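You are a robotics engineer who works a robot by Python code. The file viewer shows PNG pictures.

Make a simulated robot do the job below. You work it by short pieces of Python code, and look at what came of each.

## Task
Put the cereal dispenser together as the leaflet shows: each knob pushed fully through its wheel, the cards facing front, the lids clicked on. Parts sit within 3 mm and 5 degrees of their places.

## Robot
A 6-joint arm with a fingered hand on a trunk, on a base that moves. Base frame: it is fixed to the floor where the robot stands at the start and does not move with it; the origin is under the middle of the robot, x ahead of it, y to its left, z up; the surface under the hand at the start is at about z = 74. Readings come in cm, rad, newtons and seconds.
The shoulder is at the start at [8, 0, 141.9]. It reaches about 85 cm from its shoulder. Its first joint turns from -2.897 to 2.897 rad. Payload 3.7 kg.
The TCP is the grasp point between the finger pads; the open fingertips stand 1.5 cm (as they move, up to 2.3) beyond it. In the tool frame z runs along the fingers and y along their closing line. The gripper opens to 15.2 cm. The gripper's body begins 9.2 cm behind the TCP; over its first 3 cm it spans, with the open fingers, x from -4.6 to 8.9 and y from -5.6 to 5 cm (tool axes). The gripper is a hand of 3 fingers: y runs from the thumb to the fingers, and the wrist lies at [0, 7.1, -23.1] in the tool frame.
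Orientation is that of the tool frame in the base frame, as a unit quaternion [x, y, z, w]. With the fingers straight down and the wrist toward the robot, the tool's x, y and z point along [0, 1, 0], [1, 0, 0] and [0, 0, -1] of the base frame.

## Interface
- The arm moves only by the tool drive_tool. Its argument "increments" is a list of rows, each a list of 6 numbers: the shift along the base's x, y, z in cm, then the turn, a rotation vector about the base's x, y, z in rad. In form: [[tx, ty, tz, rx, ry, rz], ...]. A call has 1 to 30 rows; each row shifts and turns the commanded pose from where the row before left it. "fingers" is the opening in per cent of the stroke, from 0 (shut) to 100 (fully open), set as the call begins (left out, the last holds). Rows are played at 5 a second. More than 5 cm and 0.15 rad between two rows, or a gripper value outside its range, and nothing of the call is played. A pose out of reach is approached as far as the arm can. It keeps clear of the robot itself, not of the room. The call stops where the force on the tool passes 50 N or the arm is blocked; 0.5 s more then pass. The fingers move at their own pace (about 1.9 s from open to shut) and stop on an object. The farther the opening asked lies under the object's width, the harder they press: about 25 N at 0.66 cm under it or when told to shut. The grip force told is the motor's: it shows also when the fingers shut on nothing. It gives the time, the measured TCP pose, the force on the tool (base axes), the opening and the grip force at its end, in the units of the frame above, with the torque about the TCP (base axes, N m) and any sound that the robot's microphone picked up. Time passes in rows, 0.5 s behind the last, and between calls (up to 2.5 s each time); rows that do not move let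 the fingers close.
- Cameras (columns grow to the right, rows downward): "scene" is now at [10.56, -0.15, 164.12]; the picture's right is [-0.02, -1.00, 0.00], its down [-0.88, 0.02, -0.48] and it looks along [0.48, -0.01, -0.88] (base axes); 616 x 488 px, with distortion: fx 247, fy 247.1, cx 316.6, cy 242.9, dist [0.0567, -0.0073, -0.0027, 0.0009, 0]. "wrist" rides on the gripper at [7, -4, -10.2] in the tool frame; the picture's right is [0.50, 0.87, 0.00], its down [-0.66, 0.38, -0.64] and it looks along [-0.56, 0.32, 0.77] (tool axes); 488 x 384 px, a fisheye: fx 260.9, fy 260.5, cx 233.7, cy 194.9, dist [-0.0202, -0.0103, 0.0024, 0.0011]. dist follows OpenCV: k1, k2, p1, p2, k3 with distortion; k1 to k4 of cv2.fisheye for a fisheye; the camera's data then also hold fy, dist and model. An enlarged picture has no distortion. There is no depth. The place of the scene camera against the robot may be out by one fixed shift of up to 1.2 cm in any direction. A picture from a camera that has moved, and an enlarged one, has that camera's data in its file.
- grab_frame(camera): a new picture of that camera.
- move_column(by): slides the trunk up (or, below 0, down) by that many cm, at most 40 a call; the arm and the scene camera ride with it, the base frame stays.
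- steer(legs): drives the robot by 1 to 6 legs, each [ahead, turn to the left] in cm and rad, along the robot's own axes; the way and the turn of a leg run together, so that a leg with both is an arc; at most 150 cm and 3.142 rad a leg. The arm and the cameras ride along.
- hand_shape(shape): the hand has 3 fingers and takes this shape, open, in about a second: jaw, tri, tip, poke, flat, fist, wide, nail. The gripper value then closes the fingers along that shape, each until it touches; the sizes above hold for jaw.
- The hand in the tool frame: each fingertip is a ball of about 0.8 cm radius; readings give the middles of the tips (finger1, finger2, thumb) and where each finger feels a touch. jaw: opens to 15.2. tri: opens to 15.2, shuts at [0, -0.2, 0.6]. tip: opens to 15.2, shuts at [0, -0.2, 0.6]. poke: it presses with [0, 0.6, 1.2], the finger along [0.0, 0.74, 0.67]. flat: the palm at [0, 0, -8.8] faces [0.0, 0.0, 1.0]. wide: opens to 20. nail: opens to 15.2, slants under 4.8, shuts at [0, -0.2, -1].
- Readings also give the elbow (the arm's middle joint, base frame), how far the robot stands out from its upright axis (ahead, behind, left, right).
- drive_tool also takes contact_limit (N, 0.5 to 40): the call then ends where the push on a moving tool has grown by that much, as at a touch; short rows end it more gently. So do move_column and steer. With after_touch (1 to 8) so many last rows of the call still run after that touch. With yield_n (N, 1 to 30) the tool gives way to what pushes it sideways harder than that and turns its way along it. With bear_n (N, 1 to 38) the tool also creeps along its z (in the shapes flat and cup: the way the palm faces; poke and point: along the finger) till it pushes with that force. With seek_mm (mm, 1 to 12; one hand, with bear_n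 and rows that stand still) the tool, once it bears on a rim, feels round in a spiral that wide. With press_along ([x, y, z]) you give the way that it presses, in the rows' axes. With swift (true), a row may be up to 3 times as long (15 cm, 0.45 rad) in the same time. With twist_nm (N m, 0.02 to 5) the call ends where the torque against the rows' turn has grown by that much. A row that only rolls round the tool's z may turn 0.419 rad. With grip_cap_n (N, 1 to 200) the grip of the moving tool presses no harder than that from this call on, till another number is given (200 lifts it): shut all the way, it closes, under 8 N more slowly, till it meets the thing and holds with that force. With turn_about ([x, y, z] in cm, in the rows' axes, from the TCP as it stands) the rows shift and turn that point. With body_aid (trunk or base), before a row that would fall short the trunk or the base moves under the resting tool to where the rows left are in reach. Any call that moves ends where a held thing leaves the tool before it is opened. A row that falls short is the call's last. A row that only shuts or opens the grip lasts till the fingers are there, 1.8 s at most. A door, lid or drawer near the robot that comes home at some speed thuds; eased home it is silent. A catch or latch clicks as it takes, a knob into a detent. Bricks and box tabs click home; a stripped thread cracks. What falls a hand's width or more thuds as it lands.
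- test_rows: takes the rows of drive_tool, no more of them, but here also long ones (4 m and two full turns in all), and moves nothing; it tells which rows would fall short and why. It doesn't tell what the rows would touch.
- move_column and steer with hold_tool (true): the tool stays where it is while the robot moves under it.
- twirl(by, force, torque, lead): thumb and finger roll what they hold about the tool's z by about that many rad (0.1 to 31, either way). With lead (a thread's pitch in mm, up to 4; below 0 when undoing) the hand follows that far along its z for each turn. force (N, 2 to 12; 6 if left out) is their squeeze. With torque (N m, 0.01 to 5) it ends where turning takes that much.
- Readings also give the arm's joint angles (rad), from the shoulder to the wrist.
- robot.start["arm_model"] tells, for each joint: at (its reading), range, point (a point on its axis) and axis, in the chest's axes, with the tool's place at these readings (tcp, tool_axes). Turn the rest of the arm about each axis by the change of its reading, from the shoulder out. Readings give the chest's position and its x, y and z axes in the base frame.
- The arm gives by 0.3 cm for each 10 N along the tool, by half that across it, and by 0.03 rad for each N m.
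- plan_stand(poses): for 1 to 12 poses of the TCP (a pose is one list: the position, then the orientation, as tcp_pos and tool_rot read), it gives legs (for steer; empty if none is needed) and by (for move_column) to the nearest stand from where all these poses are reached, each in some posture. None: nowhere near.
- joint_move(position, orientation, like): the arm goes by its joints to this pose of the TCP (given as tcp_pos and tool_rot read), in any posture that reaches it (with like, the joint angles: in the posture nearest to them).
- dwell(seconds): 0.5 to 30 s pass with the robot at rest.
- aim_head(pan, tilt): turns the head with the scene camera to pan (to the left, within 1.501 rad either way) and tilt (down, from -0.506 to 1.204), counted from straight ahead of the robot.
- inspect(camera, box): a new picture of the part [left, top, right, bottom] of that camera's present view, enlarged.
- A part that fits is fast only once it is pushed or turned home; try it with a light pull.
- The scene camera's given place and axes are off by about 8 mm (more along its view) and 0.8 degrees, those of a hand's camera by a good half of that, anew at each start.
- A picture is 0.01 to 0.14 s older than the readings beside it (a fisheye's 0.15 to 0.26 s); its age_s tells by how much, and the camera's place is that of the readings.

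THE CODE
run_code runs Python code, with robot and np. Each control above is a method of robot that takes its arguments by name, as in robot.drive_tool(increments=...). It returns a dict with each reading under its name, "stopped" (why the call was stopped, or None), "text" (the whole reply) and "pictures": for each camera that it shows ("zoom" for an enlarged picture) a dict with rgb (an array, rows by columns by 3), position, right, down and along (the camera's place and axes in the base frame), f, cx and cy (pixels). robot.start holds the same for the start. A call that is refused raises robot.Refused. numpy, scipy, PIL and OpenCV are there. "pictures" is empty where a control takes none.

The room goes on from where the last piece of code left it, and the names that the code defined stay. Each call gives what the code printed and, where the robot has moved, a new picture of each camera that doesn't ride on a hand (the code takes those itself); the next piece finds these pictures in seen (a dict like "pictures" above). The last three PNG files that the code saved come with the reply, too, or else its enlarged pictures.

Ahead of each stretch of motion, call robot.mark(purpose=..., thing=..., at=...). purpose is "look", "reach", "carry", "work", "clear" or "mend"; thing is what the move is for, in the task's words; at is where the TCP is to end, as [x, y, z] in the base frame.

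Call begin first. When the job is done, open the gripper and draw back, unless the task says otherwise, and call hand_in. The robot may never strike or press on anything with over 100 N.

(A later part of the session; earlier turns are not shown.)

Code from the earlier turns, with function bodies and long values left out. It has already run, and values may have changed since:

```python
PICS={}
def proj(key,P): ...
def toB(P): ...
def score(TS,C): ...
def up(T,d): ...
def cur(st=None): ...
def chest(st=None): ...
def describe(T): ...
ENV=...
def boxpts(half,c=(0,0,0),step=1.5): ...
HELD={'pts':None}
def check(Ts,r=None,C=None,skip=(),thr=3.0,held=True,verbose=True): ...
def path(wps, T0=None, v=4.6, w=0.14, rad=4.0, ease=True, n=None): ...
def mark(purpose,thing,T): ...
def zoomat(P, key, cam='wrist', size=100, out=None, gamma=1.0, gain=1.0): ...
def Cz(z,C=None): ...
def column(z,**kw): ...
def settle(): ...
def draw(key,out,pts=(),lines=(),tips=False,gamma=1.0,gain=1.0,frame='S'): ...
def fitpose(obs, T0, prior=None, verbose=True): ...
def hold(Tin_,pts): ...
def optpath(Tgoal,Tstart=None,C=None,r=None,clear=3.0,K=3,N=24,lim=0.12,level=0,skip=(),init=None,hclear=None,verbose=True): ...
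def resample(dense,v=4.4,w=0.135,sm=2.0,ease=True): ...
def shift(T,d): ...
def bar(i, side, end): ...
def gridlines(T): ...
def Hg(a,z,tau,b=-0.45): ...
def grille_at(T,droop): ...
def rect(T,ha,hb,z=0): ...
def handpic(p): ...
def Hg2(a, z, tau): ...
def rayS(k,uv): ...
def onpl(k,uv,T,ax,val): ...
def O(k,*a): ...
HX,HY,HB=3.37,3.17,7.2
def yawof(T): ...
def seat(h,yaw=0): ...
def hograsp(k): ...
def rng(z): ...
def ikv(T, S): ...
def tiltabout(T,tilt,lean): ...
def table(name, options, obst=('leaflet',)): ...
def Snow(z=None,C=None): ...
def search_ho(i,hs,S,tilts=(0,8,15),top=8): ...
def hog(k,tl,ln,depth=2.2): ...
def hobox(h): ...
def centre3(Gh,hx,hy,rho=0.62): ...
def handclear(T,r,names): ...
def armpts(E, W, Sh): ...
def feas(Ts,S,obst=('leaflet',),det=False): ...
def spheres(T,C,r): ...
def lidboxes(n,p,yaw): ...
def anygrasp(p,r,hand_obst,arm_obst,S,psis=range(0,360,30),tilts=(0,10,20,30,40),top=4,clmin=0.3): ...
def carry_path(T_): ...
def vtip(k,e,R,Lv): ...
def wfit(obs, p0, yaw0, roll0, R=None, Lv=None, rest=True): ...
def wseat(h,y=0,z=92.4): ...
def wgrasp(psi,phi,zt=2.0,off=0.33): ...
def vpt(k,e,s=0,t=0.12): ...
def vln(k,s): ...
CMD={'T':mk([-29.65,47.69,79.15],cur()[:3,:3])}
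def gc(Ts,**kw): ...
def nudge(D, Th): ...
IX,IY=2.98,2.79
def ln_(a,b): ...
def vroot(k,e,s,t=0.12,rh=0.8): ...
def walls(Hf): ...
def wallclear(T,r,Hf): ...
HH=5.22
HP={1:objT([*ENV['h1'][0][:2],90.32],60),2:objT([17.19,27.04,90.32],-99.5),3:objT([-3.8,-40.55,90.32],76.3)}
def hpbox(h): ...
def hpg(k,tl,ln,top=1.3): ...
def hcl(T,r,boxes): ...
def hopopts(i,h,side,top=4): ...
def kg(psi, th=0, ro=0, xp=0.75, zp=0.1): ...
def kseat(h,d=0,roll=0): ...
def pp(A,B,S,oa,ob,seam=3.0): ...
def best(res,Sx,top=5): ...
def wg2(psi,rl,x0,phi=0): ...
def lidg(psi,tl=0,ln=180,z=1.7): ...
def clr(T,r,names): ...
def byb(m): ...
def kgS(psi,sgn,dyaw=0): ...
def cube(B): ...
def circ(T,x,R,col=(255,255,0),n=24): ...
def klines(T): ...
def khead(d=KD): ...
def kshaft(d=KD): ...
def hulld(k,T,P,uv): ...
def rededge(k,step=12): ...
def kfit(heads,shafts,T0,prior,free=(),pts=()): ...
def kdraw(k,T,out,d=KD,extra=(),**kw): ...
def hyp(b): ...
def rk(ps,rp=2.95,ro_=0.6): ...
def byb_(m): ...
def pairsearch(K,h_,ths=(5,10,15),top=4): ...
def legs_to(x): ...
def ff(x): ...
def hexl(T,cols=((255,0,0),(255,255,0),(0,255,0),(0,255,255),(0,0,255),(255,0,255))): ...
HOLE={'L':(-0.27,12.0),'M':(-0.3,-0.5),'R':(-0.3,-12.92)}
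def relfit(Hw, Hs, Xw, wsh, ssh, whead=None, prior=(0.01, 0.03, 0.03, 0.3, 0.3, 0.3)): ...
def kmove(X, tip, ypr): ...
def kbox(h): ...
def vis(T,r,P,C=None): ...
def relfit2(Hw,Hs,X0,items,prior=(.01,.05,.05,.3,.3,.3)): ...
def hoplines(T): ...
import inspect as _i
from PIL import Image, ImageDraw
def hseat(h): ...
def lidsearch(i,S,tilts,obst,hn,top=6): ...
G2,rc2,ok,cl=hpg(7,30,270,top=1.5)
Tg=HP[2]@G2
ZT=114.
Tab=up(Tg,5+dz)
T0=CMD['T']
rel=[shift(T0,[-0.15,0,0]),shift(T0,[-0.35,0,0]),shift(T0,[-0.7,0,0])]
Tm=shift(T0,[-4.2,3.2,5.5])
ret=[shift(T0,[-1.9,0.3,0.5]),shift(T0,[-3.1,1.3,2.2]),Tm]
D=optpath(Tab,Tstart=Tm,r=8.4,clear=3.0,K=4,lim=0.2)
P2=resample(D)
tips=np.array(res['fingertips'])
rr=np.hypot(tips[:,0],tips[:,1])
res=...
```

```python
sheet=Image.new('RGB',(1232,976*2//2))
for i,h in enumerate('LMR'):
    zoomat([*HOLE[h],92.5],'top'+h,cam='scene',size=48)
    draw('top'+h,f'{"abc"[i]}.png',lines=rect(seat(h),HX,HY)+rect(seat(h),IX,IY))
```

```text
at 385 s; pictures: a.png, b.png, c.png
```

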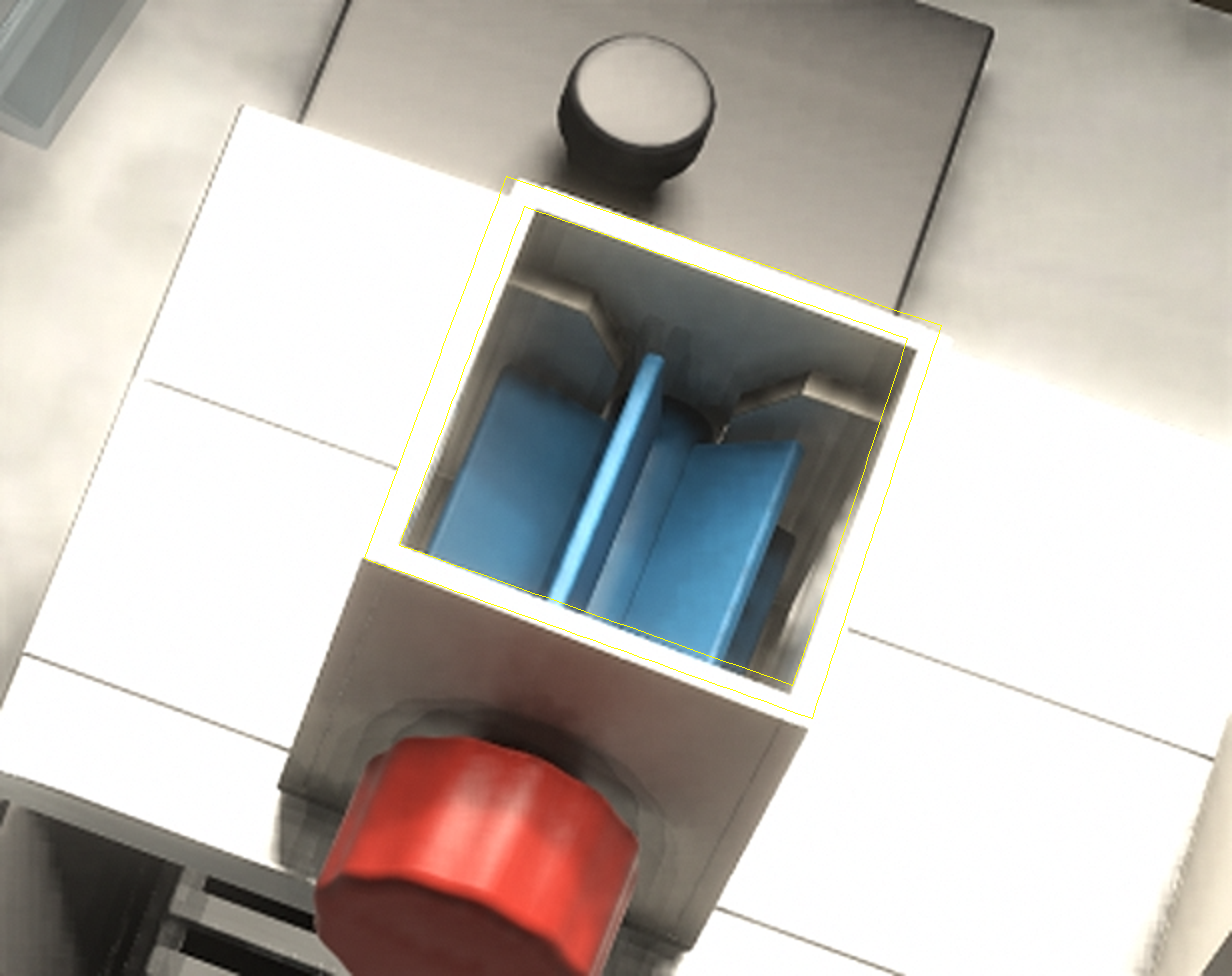

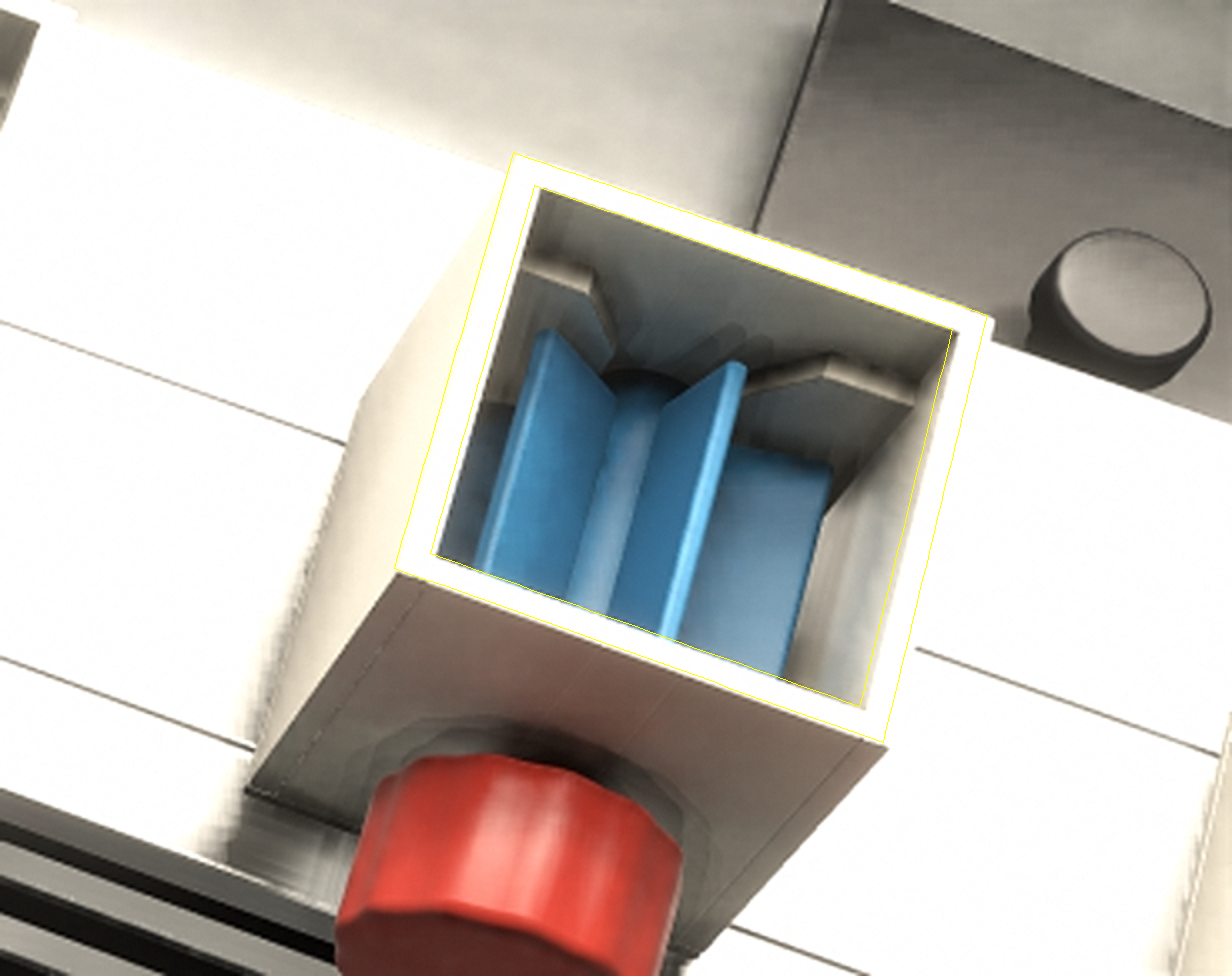

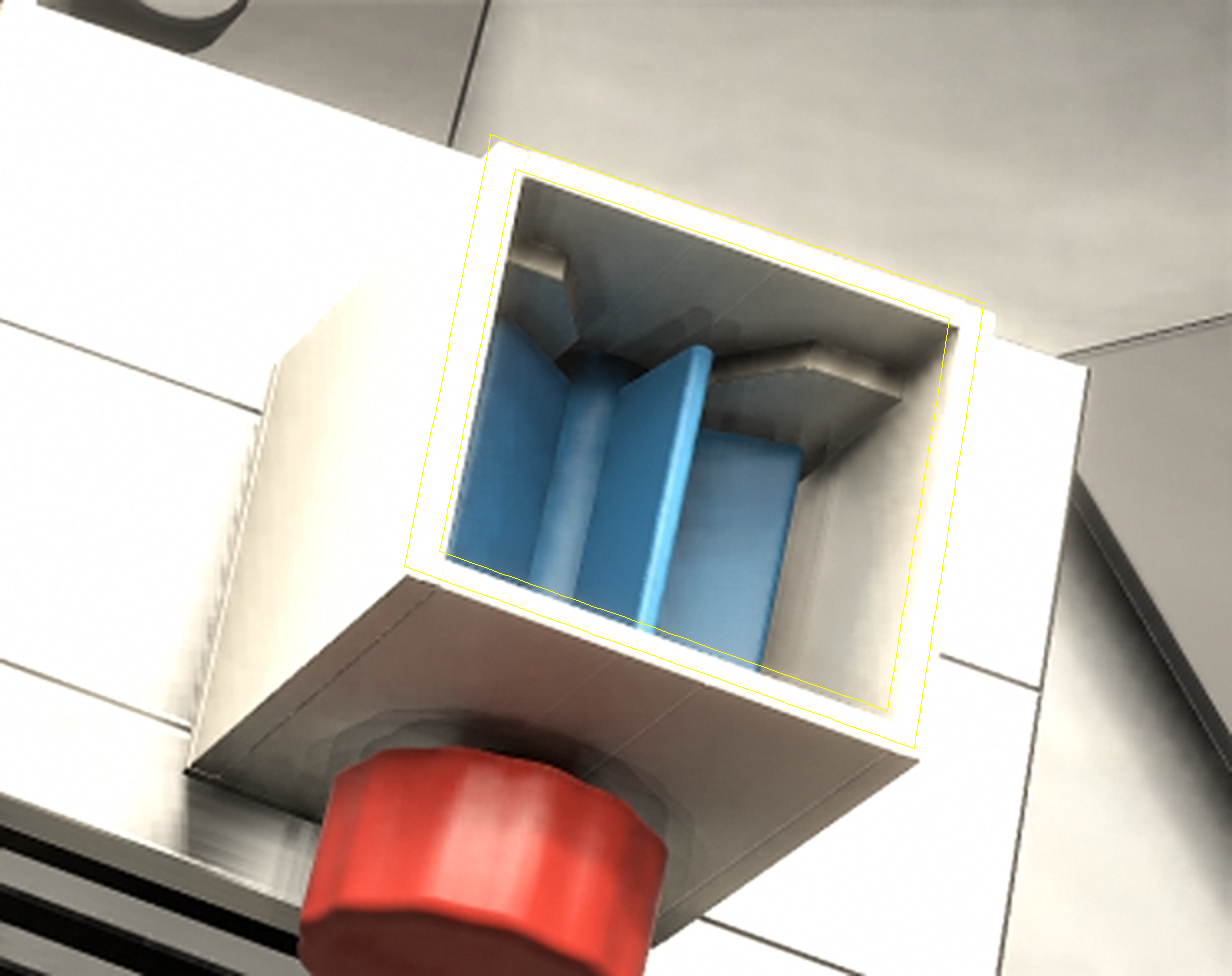

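```python
pr=[0.002,0.002,1,3,3,0.01]
SH={}
SH['L']=fitpose(O('topL',((535,210),[IX,IY,0]),((917,350),[IX,-IY,0]),((402,544),[-IX,IY,0]),((791,694),[-IX,-IY,0]),((364,558),[-HX,HY,0]),((808,729),[-HX,-HY,0]),((517,178),[HX,HY,0])),seat('L'),pr)
SH['M']=fitpose(O('topM',((541,189),[IX,IY,0]),((957,334),[IX,-IY,0]),((438,555),[-IX,IY,0]),((398,571),[-HX,HY,0]),((887,747),[-HX,-HY,0]),((995,319),[HX,-HY,0])),seat('M'),pr)
SH['R']=fitpose(O('topR',((524,178),[IX,IY,0]),((958,327),[IX,-IY,0]),((446,558),[-IX,IY,0]),((408,575),[-HX,HY,0]),((918,759),[-HX,-HY,0]),((499,141),[HX,HY,0]),((996,314),[HX,-HY,0])),seat('R'),pr)
z0=chest()[2,3]
check([up(cur(),-d) for d in np.linspace(0,z0-ZT,8)],C=[Cz(z0-d) for d in np.linspace(0,z0-ZT,8)],r=8.4,thr=5)
res=column(ZT); CMD['T']=up(CMD['T'],ZT-z0)
settle(); print(describe(cur()),describe(CMD['T']))
zoomat((HP[2]@[0,0,-4,1])[:3],'h2b',size=330)
draw('h2b','a.png',lines=hoplines(HP[2]),tips=True)
```

```text
fit p=[-0.33 11.92 94.31] yaw=-1.61 pitch=-0.02 roll=0.02 res [0.4, 0.8, 2.3, 0.5, 0.7, 2.1, 2.1] sd deg [0.11 0.11 0.15] cm [0.01 0.01 0.01]
fit p=[-0.32 -0.58 94.31] yaw=-0.37 pitch=0.01 roll=0.01 res [0.6, 1.8, 2.9, 1.3, 0.9, 1.6] sd deg [0.11 0.11 0.15] cm [0.01 0.01 0.01]
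fit p=[ -0.39 -13.02  94.31] yaw=-0.57 pitch=-0.05 roll=-0.03 res [1.4, 1.8, 1.1, 2.3, 1.3, 1.5, 3.2] sd deg [0.11 0.11 0.13] cm [0.01 0.01 0.01]
n=8 min margin 0.27 at 4 q=[ 0.052  1.15   0.     0.843 -0.958 -1.519 -1.578] maxjump 0.00 end q=[ 0.052  1.15   0.     0.843 -0.958 -1.519 -1.578] clear: {'h2': (1.29, 'fing0', 7)}
t=390.0 p=[16.83 27.22 92.73] psi=110.6 tilt=30.2 lean=170 F=[-0.9  0.3 -0.9] M=[-0.04 -0.01  0.03] w=15.16 g=0.0 stop=None
   q [0.054, 1.147, 0.0, 0.855, -0.96, -1.522, -1.581] base [-57.7  11.3 114. ] 24.5 tips [[7.22, 4.25, 0.55], [-7.26, 4.26, 0.7], [0.0, -8.35, 0.63]] ['stops so far: 3']
p=[16.9  27.27 92.7 ] psi=110.7 tilt=30.2 lean=171 p=[16.89 27.09 92.61] psi=110.5 tilt=30.0 lean=170
at 390 s; pictures: scene, a.png
```

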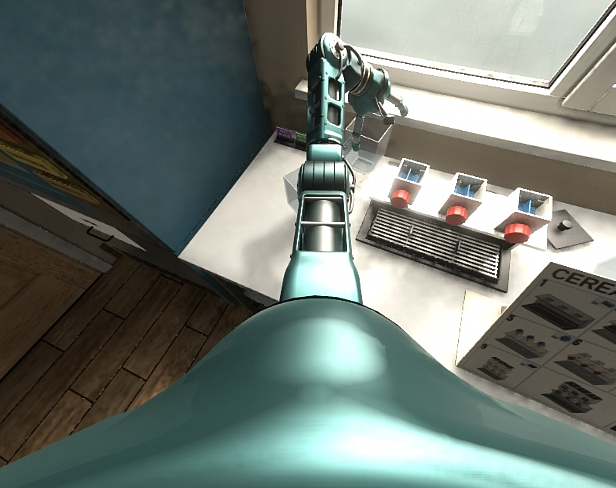

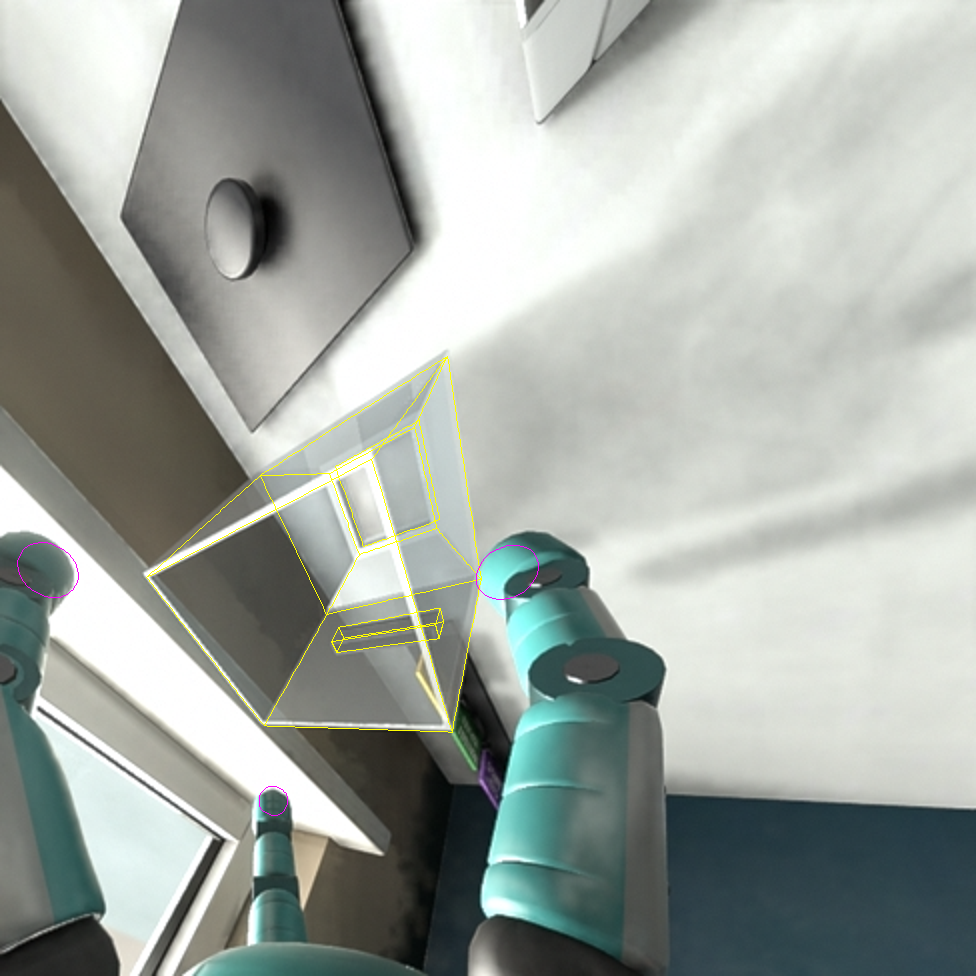

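```python
zoomat((HP[2]@[0,-1,-4,1])[:3],'h2c',size=220,out='a.png')
zoomat((HP[2]@[0,0,-8,1])[:3],'h2d',cam='scene',size=90,out='b.png')
```

```text
at 390 s; pictures: a.png, b.png
```

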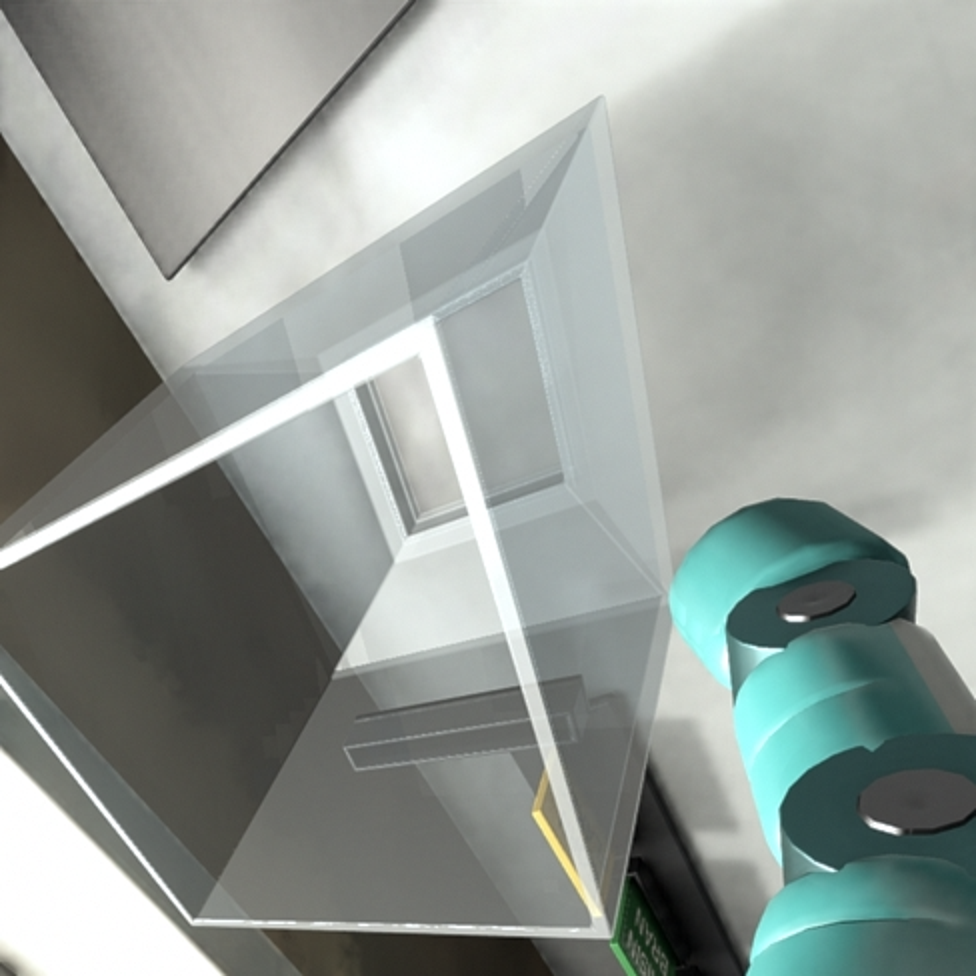

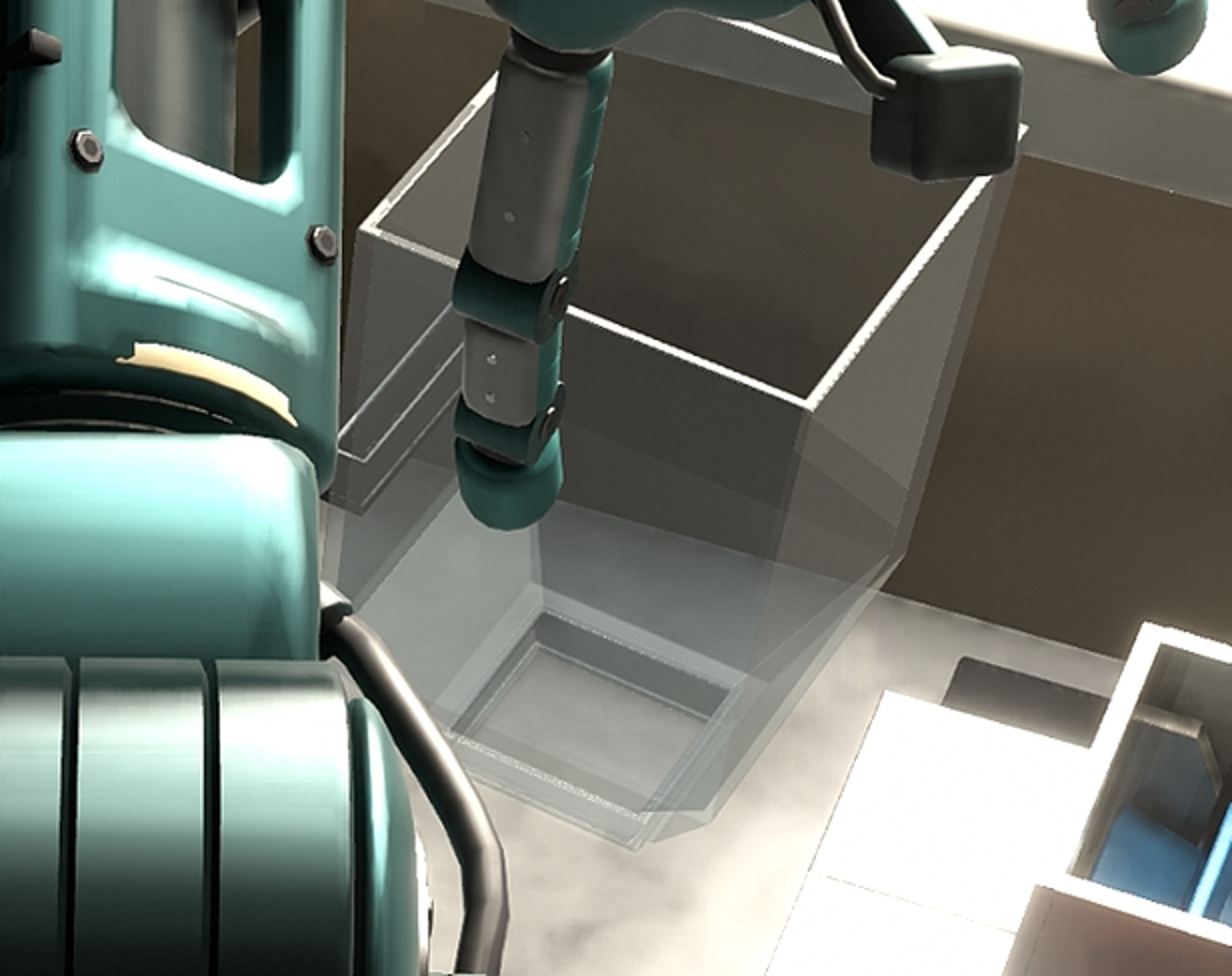

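```python
obs=O('h2c',((434,317),[HH,-HH,0]),((612,938),[-HH,-HH,0]),((188,925),[-HH,HH,0]))+O('h2b',((145,573),[HH,HH,0]))
T2=fitpose(obs,HP[2],[0.002,0.002,1,3,3,0.1])
print([proj('h2c',toB((T2@[HH,-HH,z,1])[:3])).round() for z in(-11.3,-11.5,-11.7,-11.9)])
obs2=O('h2d',((358,228),[-HH,-HH,0]),((811,411),[HH,-HH,0]),((1029,127),[HH,HH,0]))+O('h2a',((566,82),[-HH,HH,0]),((967,265),[HH,HH,0]),((757,575),[HH,-HH,0]),((349,376),[-HH,-HH,0]))
T2s=fitpose(obs2,HP[2],[0.002,0.002,1,3,3,0.1])
draw('h2d','b.png',lines=hoplines(T2s)); draw('h2c','a.png',lines=hoplines(T2))
print(describe(handpic(PICS['h2c'])))
```

```text
fit p=[17.11 26.84 90.35] yaw=-99.81 pitch=0.01 roll=0.01 res [0.3, 1.4, 2.9, 2.0] sd deg [0.11 0.11 0.16] cm [0.02 0.02 0.04]
[array([601.,  97.]), array([603.,  95.]), array([605.,  93.]), array([606.,  91.])]
fit p=[17.09 26.92 90.42] yaw=-99.45 pitch=0.04 roll=0.02 res [2.2, 1.3, 2.6, 4.6, 3.7, 2.7, 1.7] sd deg [0.11 0.1  0.16] cm [0.07 0.02 0.06]
p=[16.83 26.93 92.67] psi=110.5 tilt=30.2 lean=170
at 390 s; pictures: b.png, a.png
```

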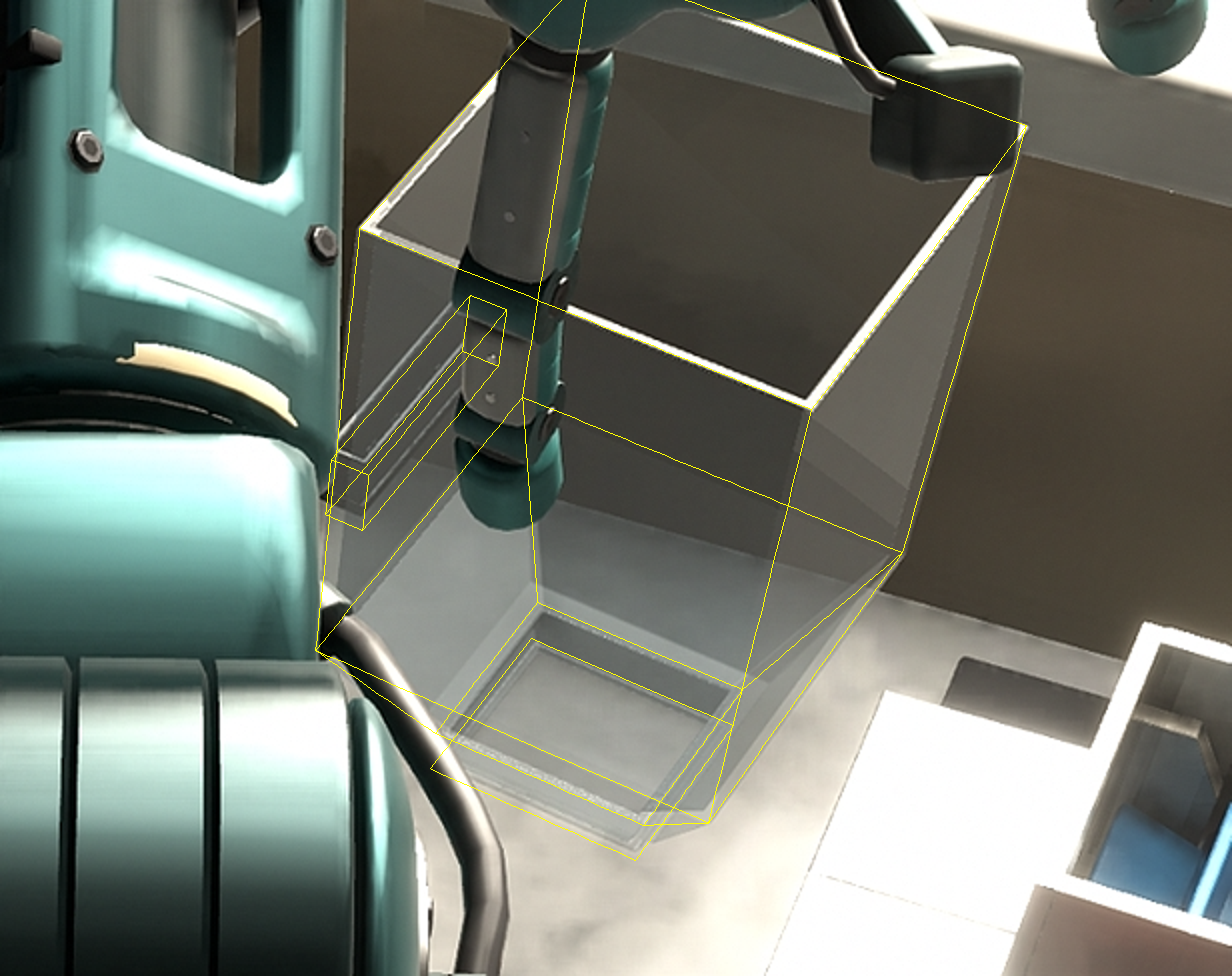

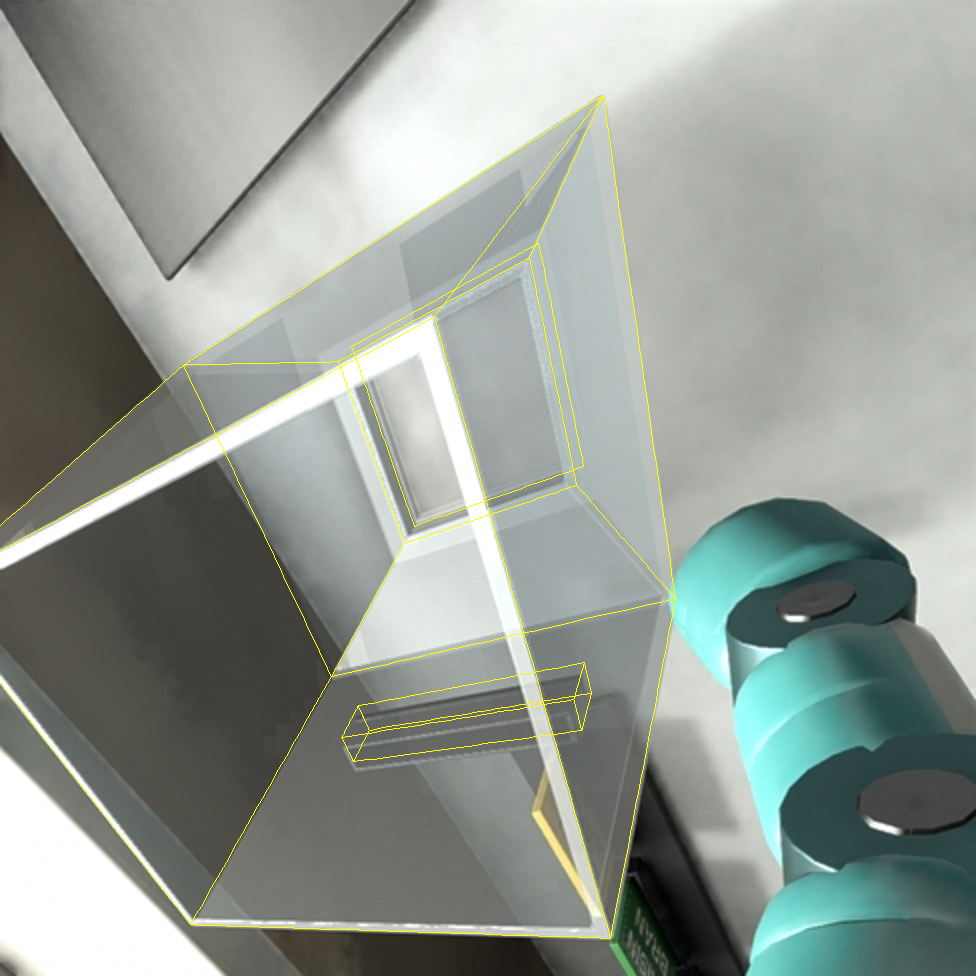

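```python
HP[2]=T2
D=T2@G2; Tc=nudge(D,handpic(PICS['h2c']))
mark('reach','far hopper',D)
res=gc(path([Tc],T0=CMD['T'],v=2.0),r=rc2+0.8,hold=1,grip_cap_n=12)
zoomat((T2@[0,-1,-4,1])[:3],'h2e',size=300)
draw('h2e','a.png',lines=hoplines(T2),tips=True)
Th=handpic(PICS['h2e']); print(describe(Th),describe(D))
print([(np.linalg.inv(T2)@Th@[*t,1])[:3].round(2) for t in res['fingertips']])
```

```text
t=391.9 p=[16.85 27.01 87.84] psi=110.0 tilt=29.9 lean=171 F=[-0.6  0.6  0.4] M=[ 0.01 -0.05  0.  ] w=13.38 g=0.0 stop=None
   q [0.056, 1.086, 0.0, 0.798, -0.963, -1.461, -1.48] base [-57.7  11.3 114. ] 24.5 tips [[6.41, 3.69, 0.68], [-6.29, 3.67, 0.73], [-0.02, -7.47, 0.67]] ["joints allow a turn about the tool's z of: [0.349, -1.222]", 'stops so far: 3']
   meas-cmd [-0.04 -0.03  0.22] [ 0.14 -0.09 -0.09]
p=[16.81 26.92 87.83] psi=110.0 tilt=30.0 lean=171 p=[16.82 26.89 87.68] psi=110.2 tilt=30.0 lean=170
[array([-0.05, -6.38, -6.81]), array([-6.35,  3.18, -1.32]), array([ 6.44,  3.26, -1.26])]
at 392 s; pictures: scene, a.png
```

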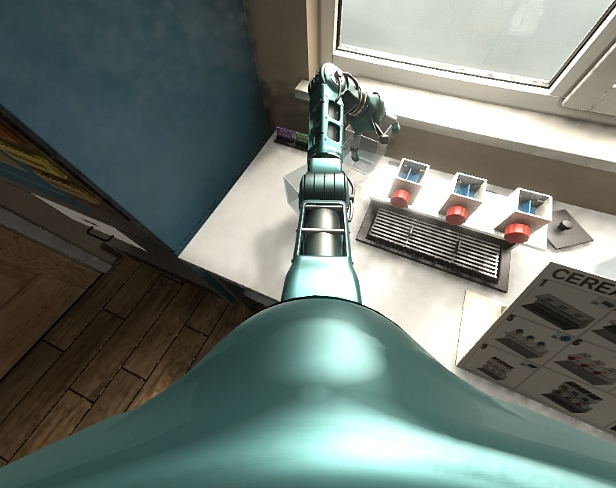

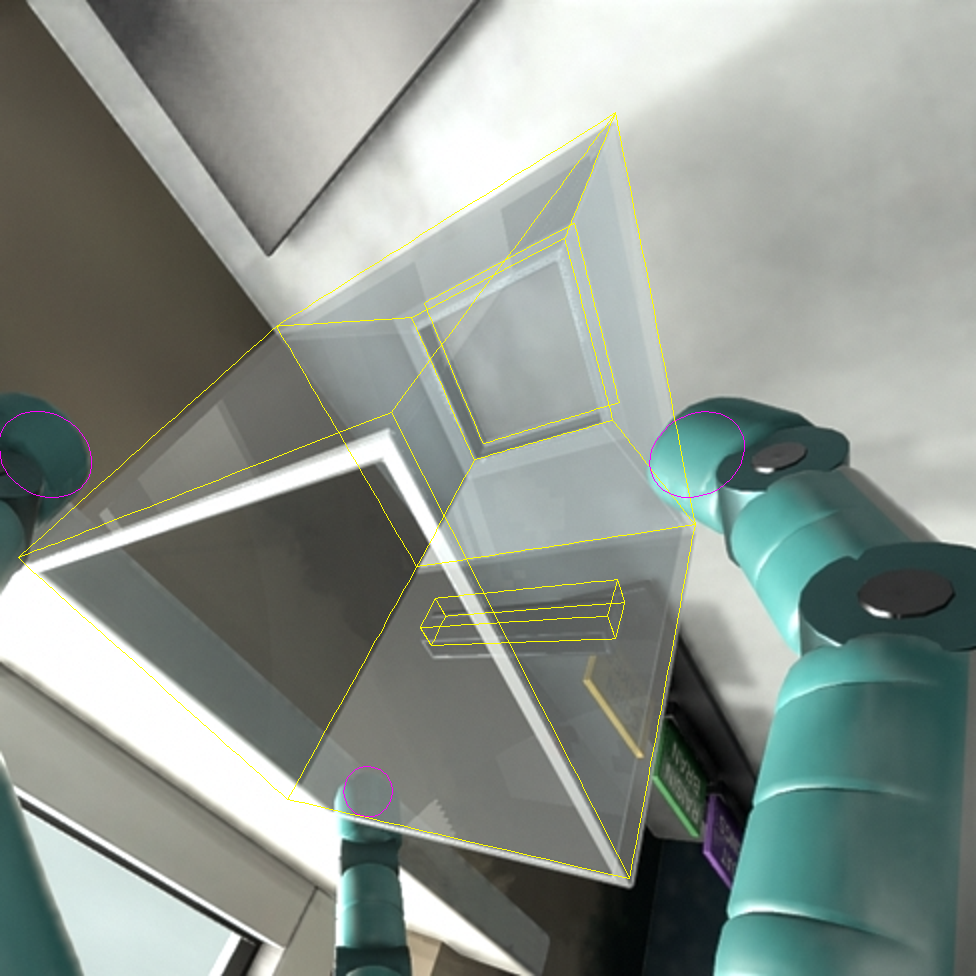

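```python
res=gc([CMD['T']]*5,r=rc2-0.45,grip_cap_n=12)
print(res['text'].split('touch:')[1].split('\n')[0] if 'touch:' in res['text'] else 'no touch')
zoomat((T2@[0,-1,-4,1])[:3],'h2f',size=300,out='a.png')
```

```text
t=393.4 p=[16.76 27.18 87.77] psi=110.0 tilt=29.8 lean=171 F=[0.5 0.3 0.2] M=[-0.    0.1   0.01] w=11.9 g=12.0 stop=None
   q [0.056, 1.089, 0.0, 0.796, -0.962, -1.464, -1.482] base [-57.7  11.3 114. ] 24.5 tips [[5.67, 3.34, 0.73], [-5.86, 3.34, 0.61], [-0.02, -6.72, 0.54]] ['mean force: [-0.02, 0.68, 0.4]', 'touch: [[5.36, 2.99, 1.08], [-5.52, 2.87, 0.68], [-0.32, -6.23, 0.61]]', "joints allow a turn about the tool's z of: [0.349, -1.222]", 'stops so far: 3']
   meas-cmd [-0.12  0.13  0.15] [ 0.21  0.05 -0.07]
 [[5.36, 2.99, 1.08], [-5.52, 2.87, 0.68], [-0.32, -6.23, 0.61]]
at 393 s; pictures: scene, a.png
```

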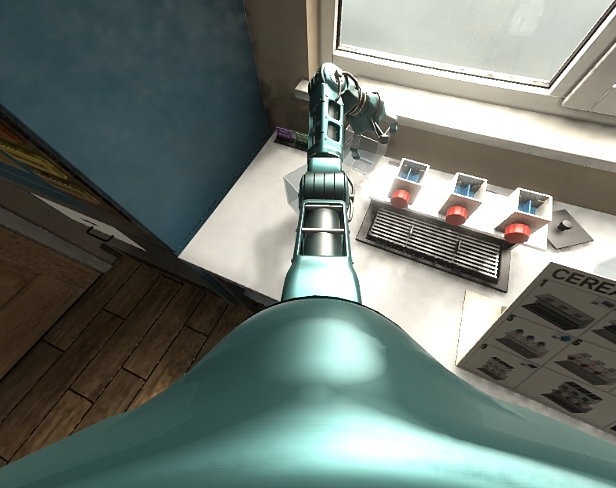

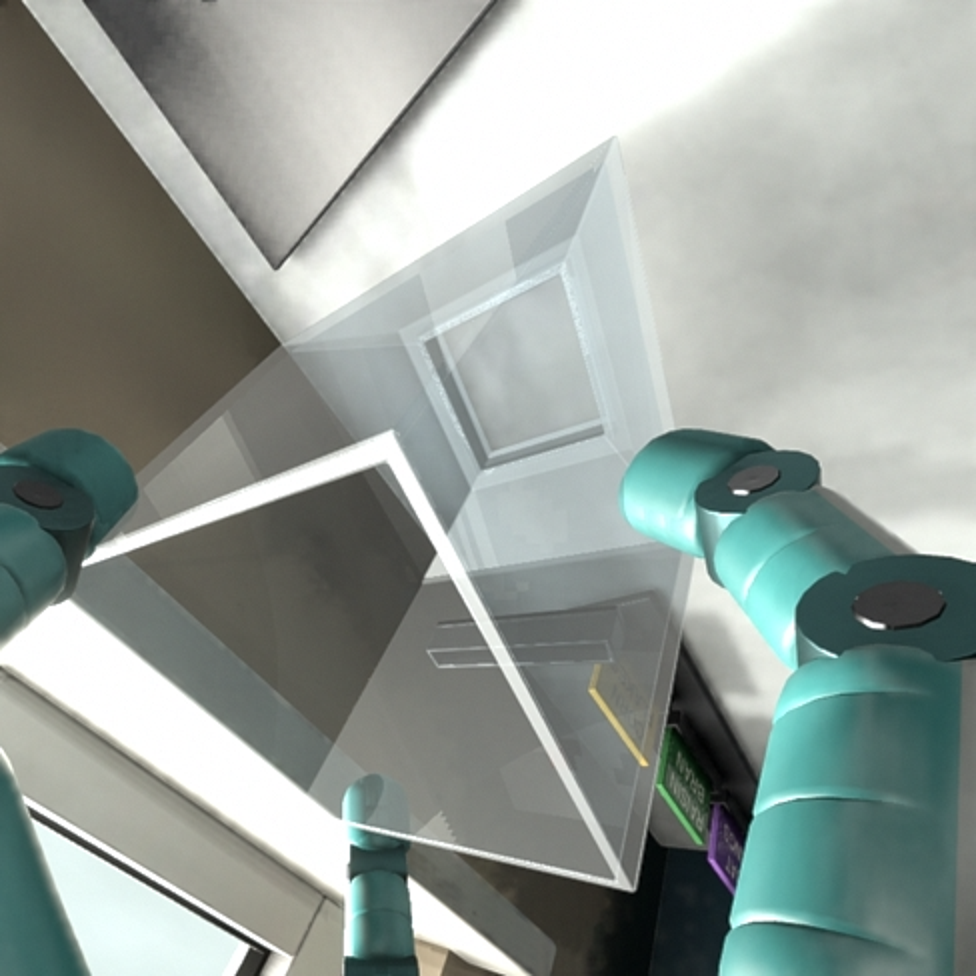

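```python
HPTS=np.r_[boxpts([HH,HH,5.75],(0,0,-5.75),2.5),boxpts([2.9,2.7,0.6],(0,0,-15.64),2.0),boxpts([0.5,3.36,0.8],(-HH-0.5,0,-8.2),2.0)]
hold(np.linalg.inv(G2),HPTS); ENV.pop('h2')
def hseat(h): return up(SH[h],15.04)
Tq=up(hseat('L')@G2,3.0)
z0=chest()[2,3]; ZH=147.5
Ts=up(cur(),ZH-z0)
for lev in (0,1.5):
    D=optpath(Tq,Tstart=Ts,C=Cz(ZH),r=6.7,clear=3.0,K=4,lim=0.18,level=lev); P=resample(D); check(P,C=Cz(ZH),r=6.7,thr=5)
    for T in P[::4]+[P[-1]]: 
        Tob=T@HELD['T']; print(describe(T),round(score(T,Cz(ZH))[0],2),'hopper tilt',round(np.degrees(np.arccos(Tob[2,2]))))
```

```text
n=37 min margin 0.01 at 14 q=[ 0.224  1.205  0.     0.358 -0.173 -1.824  0.327] maxjump 0.13 end q=[ 0.807  0.574  0.     1.403  0.953 -1.498  2.619] clear: {'HL*': (1.81, 'held', 36), 'KL*': (4.16, 'held', 36)}
p=[ 16.53  26.87 120.82] psi=105.4 tilt=29.9 lean=170 0.21 hopper tilt 2
p=[ 15.47  24.98 118.04] psi=74.9 tilt=32.4 lean=169 0.1 hopper tilt 17
p=[ 14.48  23.04 115.26] psi=44.0 tilt=34.7 lean=164 0.04 hopper tilt 31
p=[ 12.9   21.11 112.91] psi=12.5 tilt=33.9 lean=155 0.01 hopper tilt 41
p=[ 10.88  19.5  111.3 ] psi=-18.7 tilt=29.1 lean=143 0.01 hopper tilt 45
p=[  8.92  18.22 110.45] psi=-48.6 tilt=20.6 lean=128 0.04 hopper tilt 43
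p=[  7.06  16.8  110.51] psi=-76.9 tilt=9.2 lean=106 0.12 hopper tilt 36
p=[  4.71  14.86 111.18] psi=-103.9 tilt=5.8 lean=-43 0.24 hopper tilt 24
p=[  1.66  12.91 111.08] psi=-130.7 tilt=20.0 lean=-77 0.35 hopper tilt 10
p=[ -0.34  11.62 109.68] psi=-151.6 tilt=30.0 lean=-92 0.38 hopper tilt 0
p=[ -0.34  11.62 109.68] psi=-151.6 tilt=30.0 lean=-92 0.38 hopper tilt 0
n=37 min margin 0.08 at 3 q=[ 0.091  1.116  0.     0.554 -0.886 -1.572 -0.936] maxjump 0.17 end q=[ 0.807  0.574  0.     1.403  0.953 -1.498  2.619] clear: {'HL*': (1.81, 'held', 36), 'KL*': (4.16, 'held', 36)}
p=[ 16.92  26.84 120.13] psi=105.4 tilt=30.0 lean=170 0.16 hopper tilt 2
p=[ 15.57  23.96 114.16] psi=74.6 tilt=33.5 lean=169 0.08 hopper tilt 18
p=[ 13.1   21.61 109.55] psi=43.6 tilt=36.9 lean=167 0.17 hopper tilt 34
p=[ 10.97  20.4  106.36] psi=11.9 tilt=38.4 lean=161 0.18 hopper tilt 47
p=[ 10.06  19.84 104.71] psi=-20.4 tilt=36.3 lean=150 0.2 hopper tilt 53
p=[  8.9   19.36 104.36] psi=-51.6 tilt=29.0 lean=133 0.14 hopper tilt 52
p=[  7.51  18.79 105.72] psi=-80.4 tilt=17.0 lean=113 0.16 hopper tilt 43
p=[  5.76  16.73 109.5 ] psi=-106.4 tilt=2.0 lean=21 0.33 hopper tilt 29
p=[  1.74  13.03 111.73] psi=-131.5 tilt=17.9 lean=-81 0.35 hopper tilt 13
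p=[ -0.34  11.62 109.68] psi=-151.6 tilt=30.0 lean=-92 0.38 hopper tilt 0
p=[ -0.34  11.62 109.68] psi=-151.6 tilt=30.0 lean=-92 0.38 hopper tilt 0
at 393 s; pictures: none, as the robot has not moved
```

```python
src=_i.getsource(optpath).replace("lo[2]=min(0.36,qa[2],qb[2])","lo[2]=min(elb,qa[2],qb[2])").replace("hclear=None,verbose=True","hclear=None,verbose=True,elb=0.7")
OPTSRC=src; exec(src,globals())
for lev,ini in ((0,None),(0.7,None)):
    D=optpath(Tq,Tstart=Ts,C=Cz(ZH),r=6.7,clear=3.5,K=4,lim=0.18,level=lev,elb=0.75); P=resample(D); check(P,C=Cz(ZH),r=6.7,thr=6)
    for T in P[::4]+[P[-1]]: 
        Tob=T@HELD['T']; print(describe(T),round(score(T,Cz(ZH))[0],2),'hopper tilt',round(np.degrees(np.arccos(Tob[2,2]))),(Tob@[0,0,-16.2,1])[:3].round(1))
```

```text
n=38 min margin 0.18 at 14 q=[ 0.213  0.893  0.     0.935 -0.238 -1.828  0.256] maxjump 0.13 end q=[ 0.807  0.574  0.     1.403  0.953 -1.498  2.619] clear: {'HL*': (1.81, 'held', 37), 'HM*': (5.86, 'held', 33), 'KL*': (4.16, 'held', 37)}
p=[ 16.79  26.9  120.74] psi=105.7 tilt=30.4 lean=172 0.22 hopper tilt 3 [ 17.3  27.5 107.2]
p=[ 16.54  24.97 117.45] psi=76.9 tilt=36.6 lean=176 0.21 hopper tilt 22 [ 19.8  28.8 104.9]
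p=[ 15.57  22.97 114.39] psi=46.8 tilt=43.1 lean=174 0.25 hopper tilt 40 [ 22.4  28.2 104. ]
p=[ 14.2   21.14 111.96] psi=15.0 tilt=46.0 lean=166 0.19 hopper tilt 54 [ 24.1  25.4 103.8]
p=[ 12.96  19.7  110.42] psi=-17.3 tilt=43.0 lean=154 0.19 hopper tilt 59 [ 24.4  20.9 103.4]
p=[ 11.21  18.45 109.67] psi=-48.1 tilt=34.4 lean=140 0.22 hopper tilt 57 [ 22.2  15.9 102.1]
p=[  8.89  17.23 109.81] psi=-76.5 tilt=21.9 lean=124 0.25 hopper tilt 49 [ 17.4  12.  100.7]
p=[  5.98  15.48 110.87] psi=-102.5 tilt=6.0 lean=111 0.26 hopper tilt 35 [11.2 10.  99.7]
p=[  2.25  13.36 111.4 ] psi=-126.8 tilt=12.0 lean=-82 0.33 hopper tilt 19 [ 4.4 10.  98.5]
p=[ -0.23  11.75 109.9 ] psi=-149.7 tilt=28.7 lean=-91 0.4 hopper tilt 1 [-0.1 11.8 96.4]
p=[ -0.34  11.62 109.68] psi=-151.6 tilt=30.0 lean=-92 0.38 hopper tilt 0 [-0.3 11.9 96.2]
n=38 min margin 0.18 at 12 q=[ 0.214  0.823  0.     1.056 -0.329 -1.828 -0.013] maxjump 0.13 end q=[ 0.807  0.574  0.     1.403  0.953 -1.498  2.619] clear: {'HL*': (1.81, 'held', 37), 'HM*': (5.59, 'held', 34), 'KL*': (4.16, 'held', 37)}
p=[ 16.87  26.94 120.52] psi=105.8 tilt=30.6 lean=172 0.21 hopper tilt 3 [ 17.4  27.6 107. ]
p=[ 16.49  24.78 116.66] psi=76.7 tilt=37.0 lean=177 0.23 hopper tilt 23 [ 19.9  28.8 104.2]
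p=[ 14.94  22.42 113.62] psi=46.3 tilt=42.9 lean=175 0.24 hopper tilt 41 [ 21.8  27.9 103.3]
p=[ 13.32  20.64 110.97] psi=14.4 tilt=46.5 lean=169 0.18 hopper tilt 56 [ 23.4  25.3 103.2]
p=[ 13.07  19.63 108.44] psi=-18.7 tilt=46.7 lean=158 0.28 hopper tilt 65 [ 25.1  21.1 102.4]
p=[ 12.43  18.66 106.55] psi=-51.1 tilt=41.0 lean=145 0.32 hopper tilt 65 [ 24.3  15.8 100.7]
p=[ 10.77  17.52 106.34] psi=-80.8 tilt=29.3 lean=132 0.33 hopper tilt 57 [20.2 11.4 98.8]
p=[  7.76  15.69 108.96] psi=-106.5 tilt=12.3 lean=128 0.41 hopper tilt 42 [13.7  9.1 98.7]
p=[  2.65  13.03 111.44] psi=-128.9 tilt=9.4 lean=-95 0.35 hopper tilt 22 [ 5.1  9.  98.8]
p=[ -0.26  11.7  109.92] psi=-149.8 tilt=28.5 lean=-91 0.4 hopper tilt 2 [-0.1 11.6 96.4]
p=[ -0.34  11.62 109.68] psi=-151.6 tilt=30.0 lean=-92 0.38 hopper tilt 0 [-0.3 11.9 96.2]
at 393 s; pictures: none, as the robot has not moved
```

```python
mark('carry','far hopper',hseat('L')@G2)
z0=chest()[2,3]
res=column(ZH); CMD['T']=up(CMD['T'],ZH-z0)
print(res['text'].split('touch:')[1].split('\n')[0] if 'touch:' in res['text'] else 'no touch')
zoomat((cur()@HELD['T']@[0,-1,-4,1])[:3],'h2g',size=300,out='a.png')
D=optpath(Tq,Tstart=CMD['T'],r=6.7,clear=3.5,K=4,lim=0.18,elb=0.75); P=resample(D); check(P,r=6.7,thr=6)
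```

```text
t=398.0 p=[ 16.95  27.17 121.07] psi=110.0 tilt=29.8 lean=171 F=[-0.2  0.4 -2. ] M=[-0.02  0.07  0.  ] w=11.43 g=11.4 stop=None
   q [0.056, 1.086, 0.0, 0.803, -0.962, -1.466, -1.485] base [-57.4  11.3 147.4] 24.5 tips [[5.22, 2.96, 0.69], [-5.86, 3.34, 0.61], [0.06, -6.66, 0.7]] ['touch: [[4.61, 2.77, 1.05], [-5.67, 2.93, 0.59], [-0.29, -6.1, 0.52]]', 'stops so far: 3']
 [[4.61, 2.77, 1.05], [-5.67, 2.93, 0.59], [-0.29, -6.1, 0.52]]
n=38 min margin 0.18 at 13 q=[ 0.209  0.841  0.     1.054 -0.282 -1.827  0.114] maxjump 0.13 end q=[ 0.808  0.568  0.     1.42   0.953 -1.505  2.627] clear: {'HL*': (1.81, 'held', 37), 'HM*': (5.8, 'held', 33), 'KL*': (4.16, 'held', 37)}
at 398 s; pictures: scene, a.png
```

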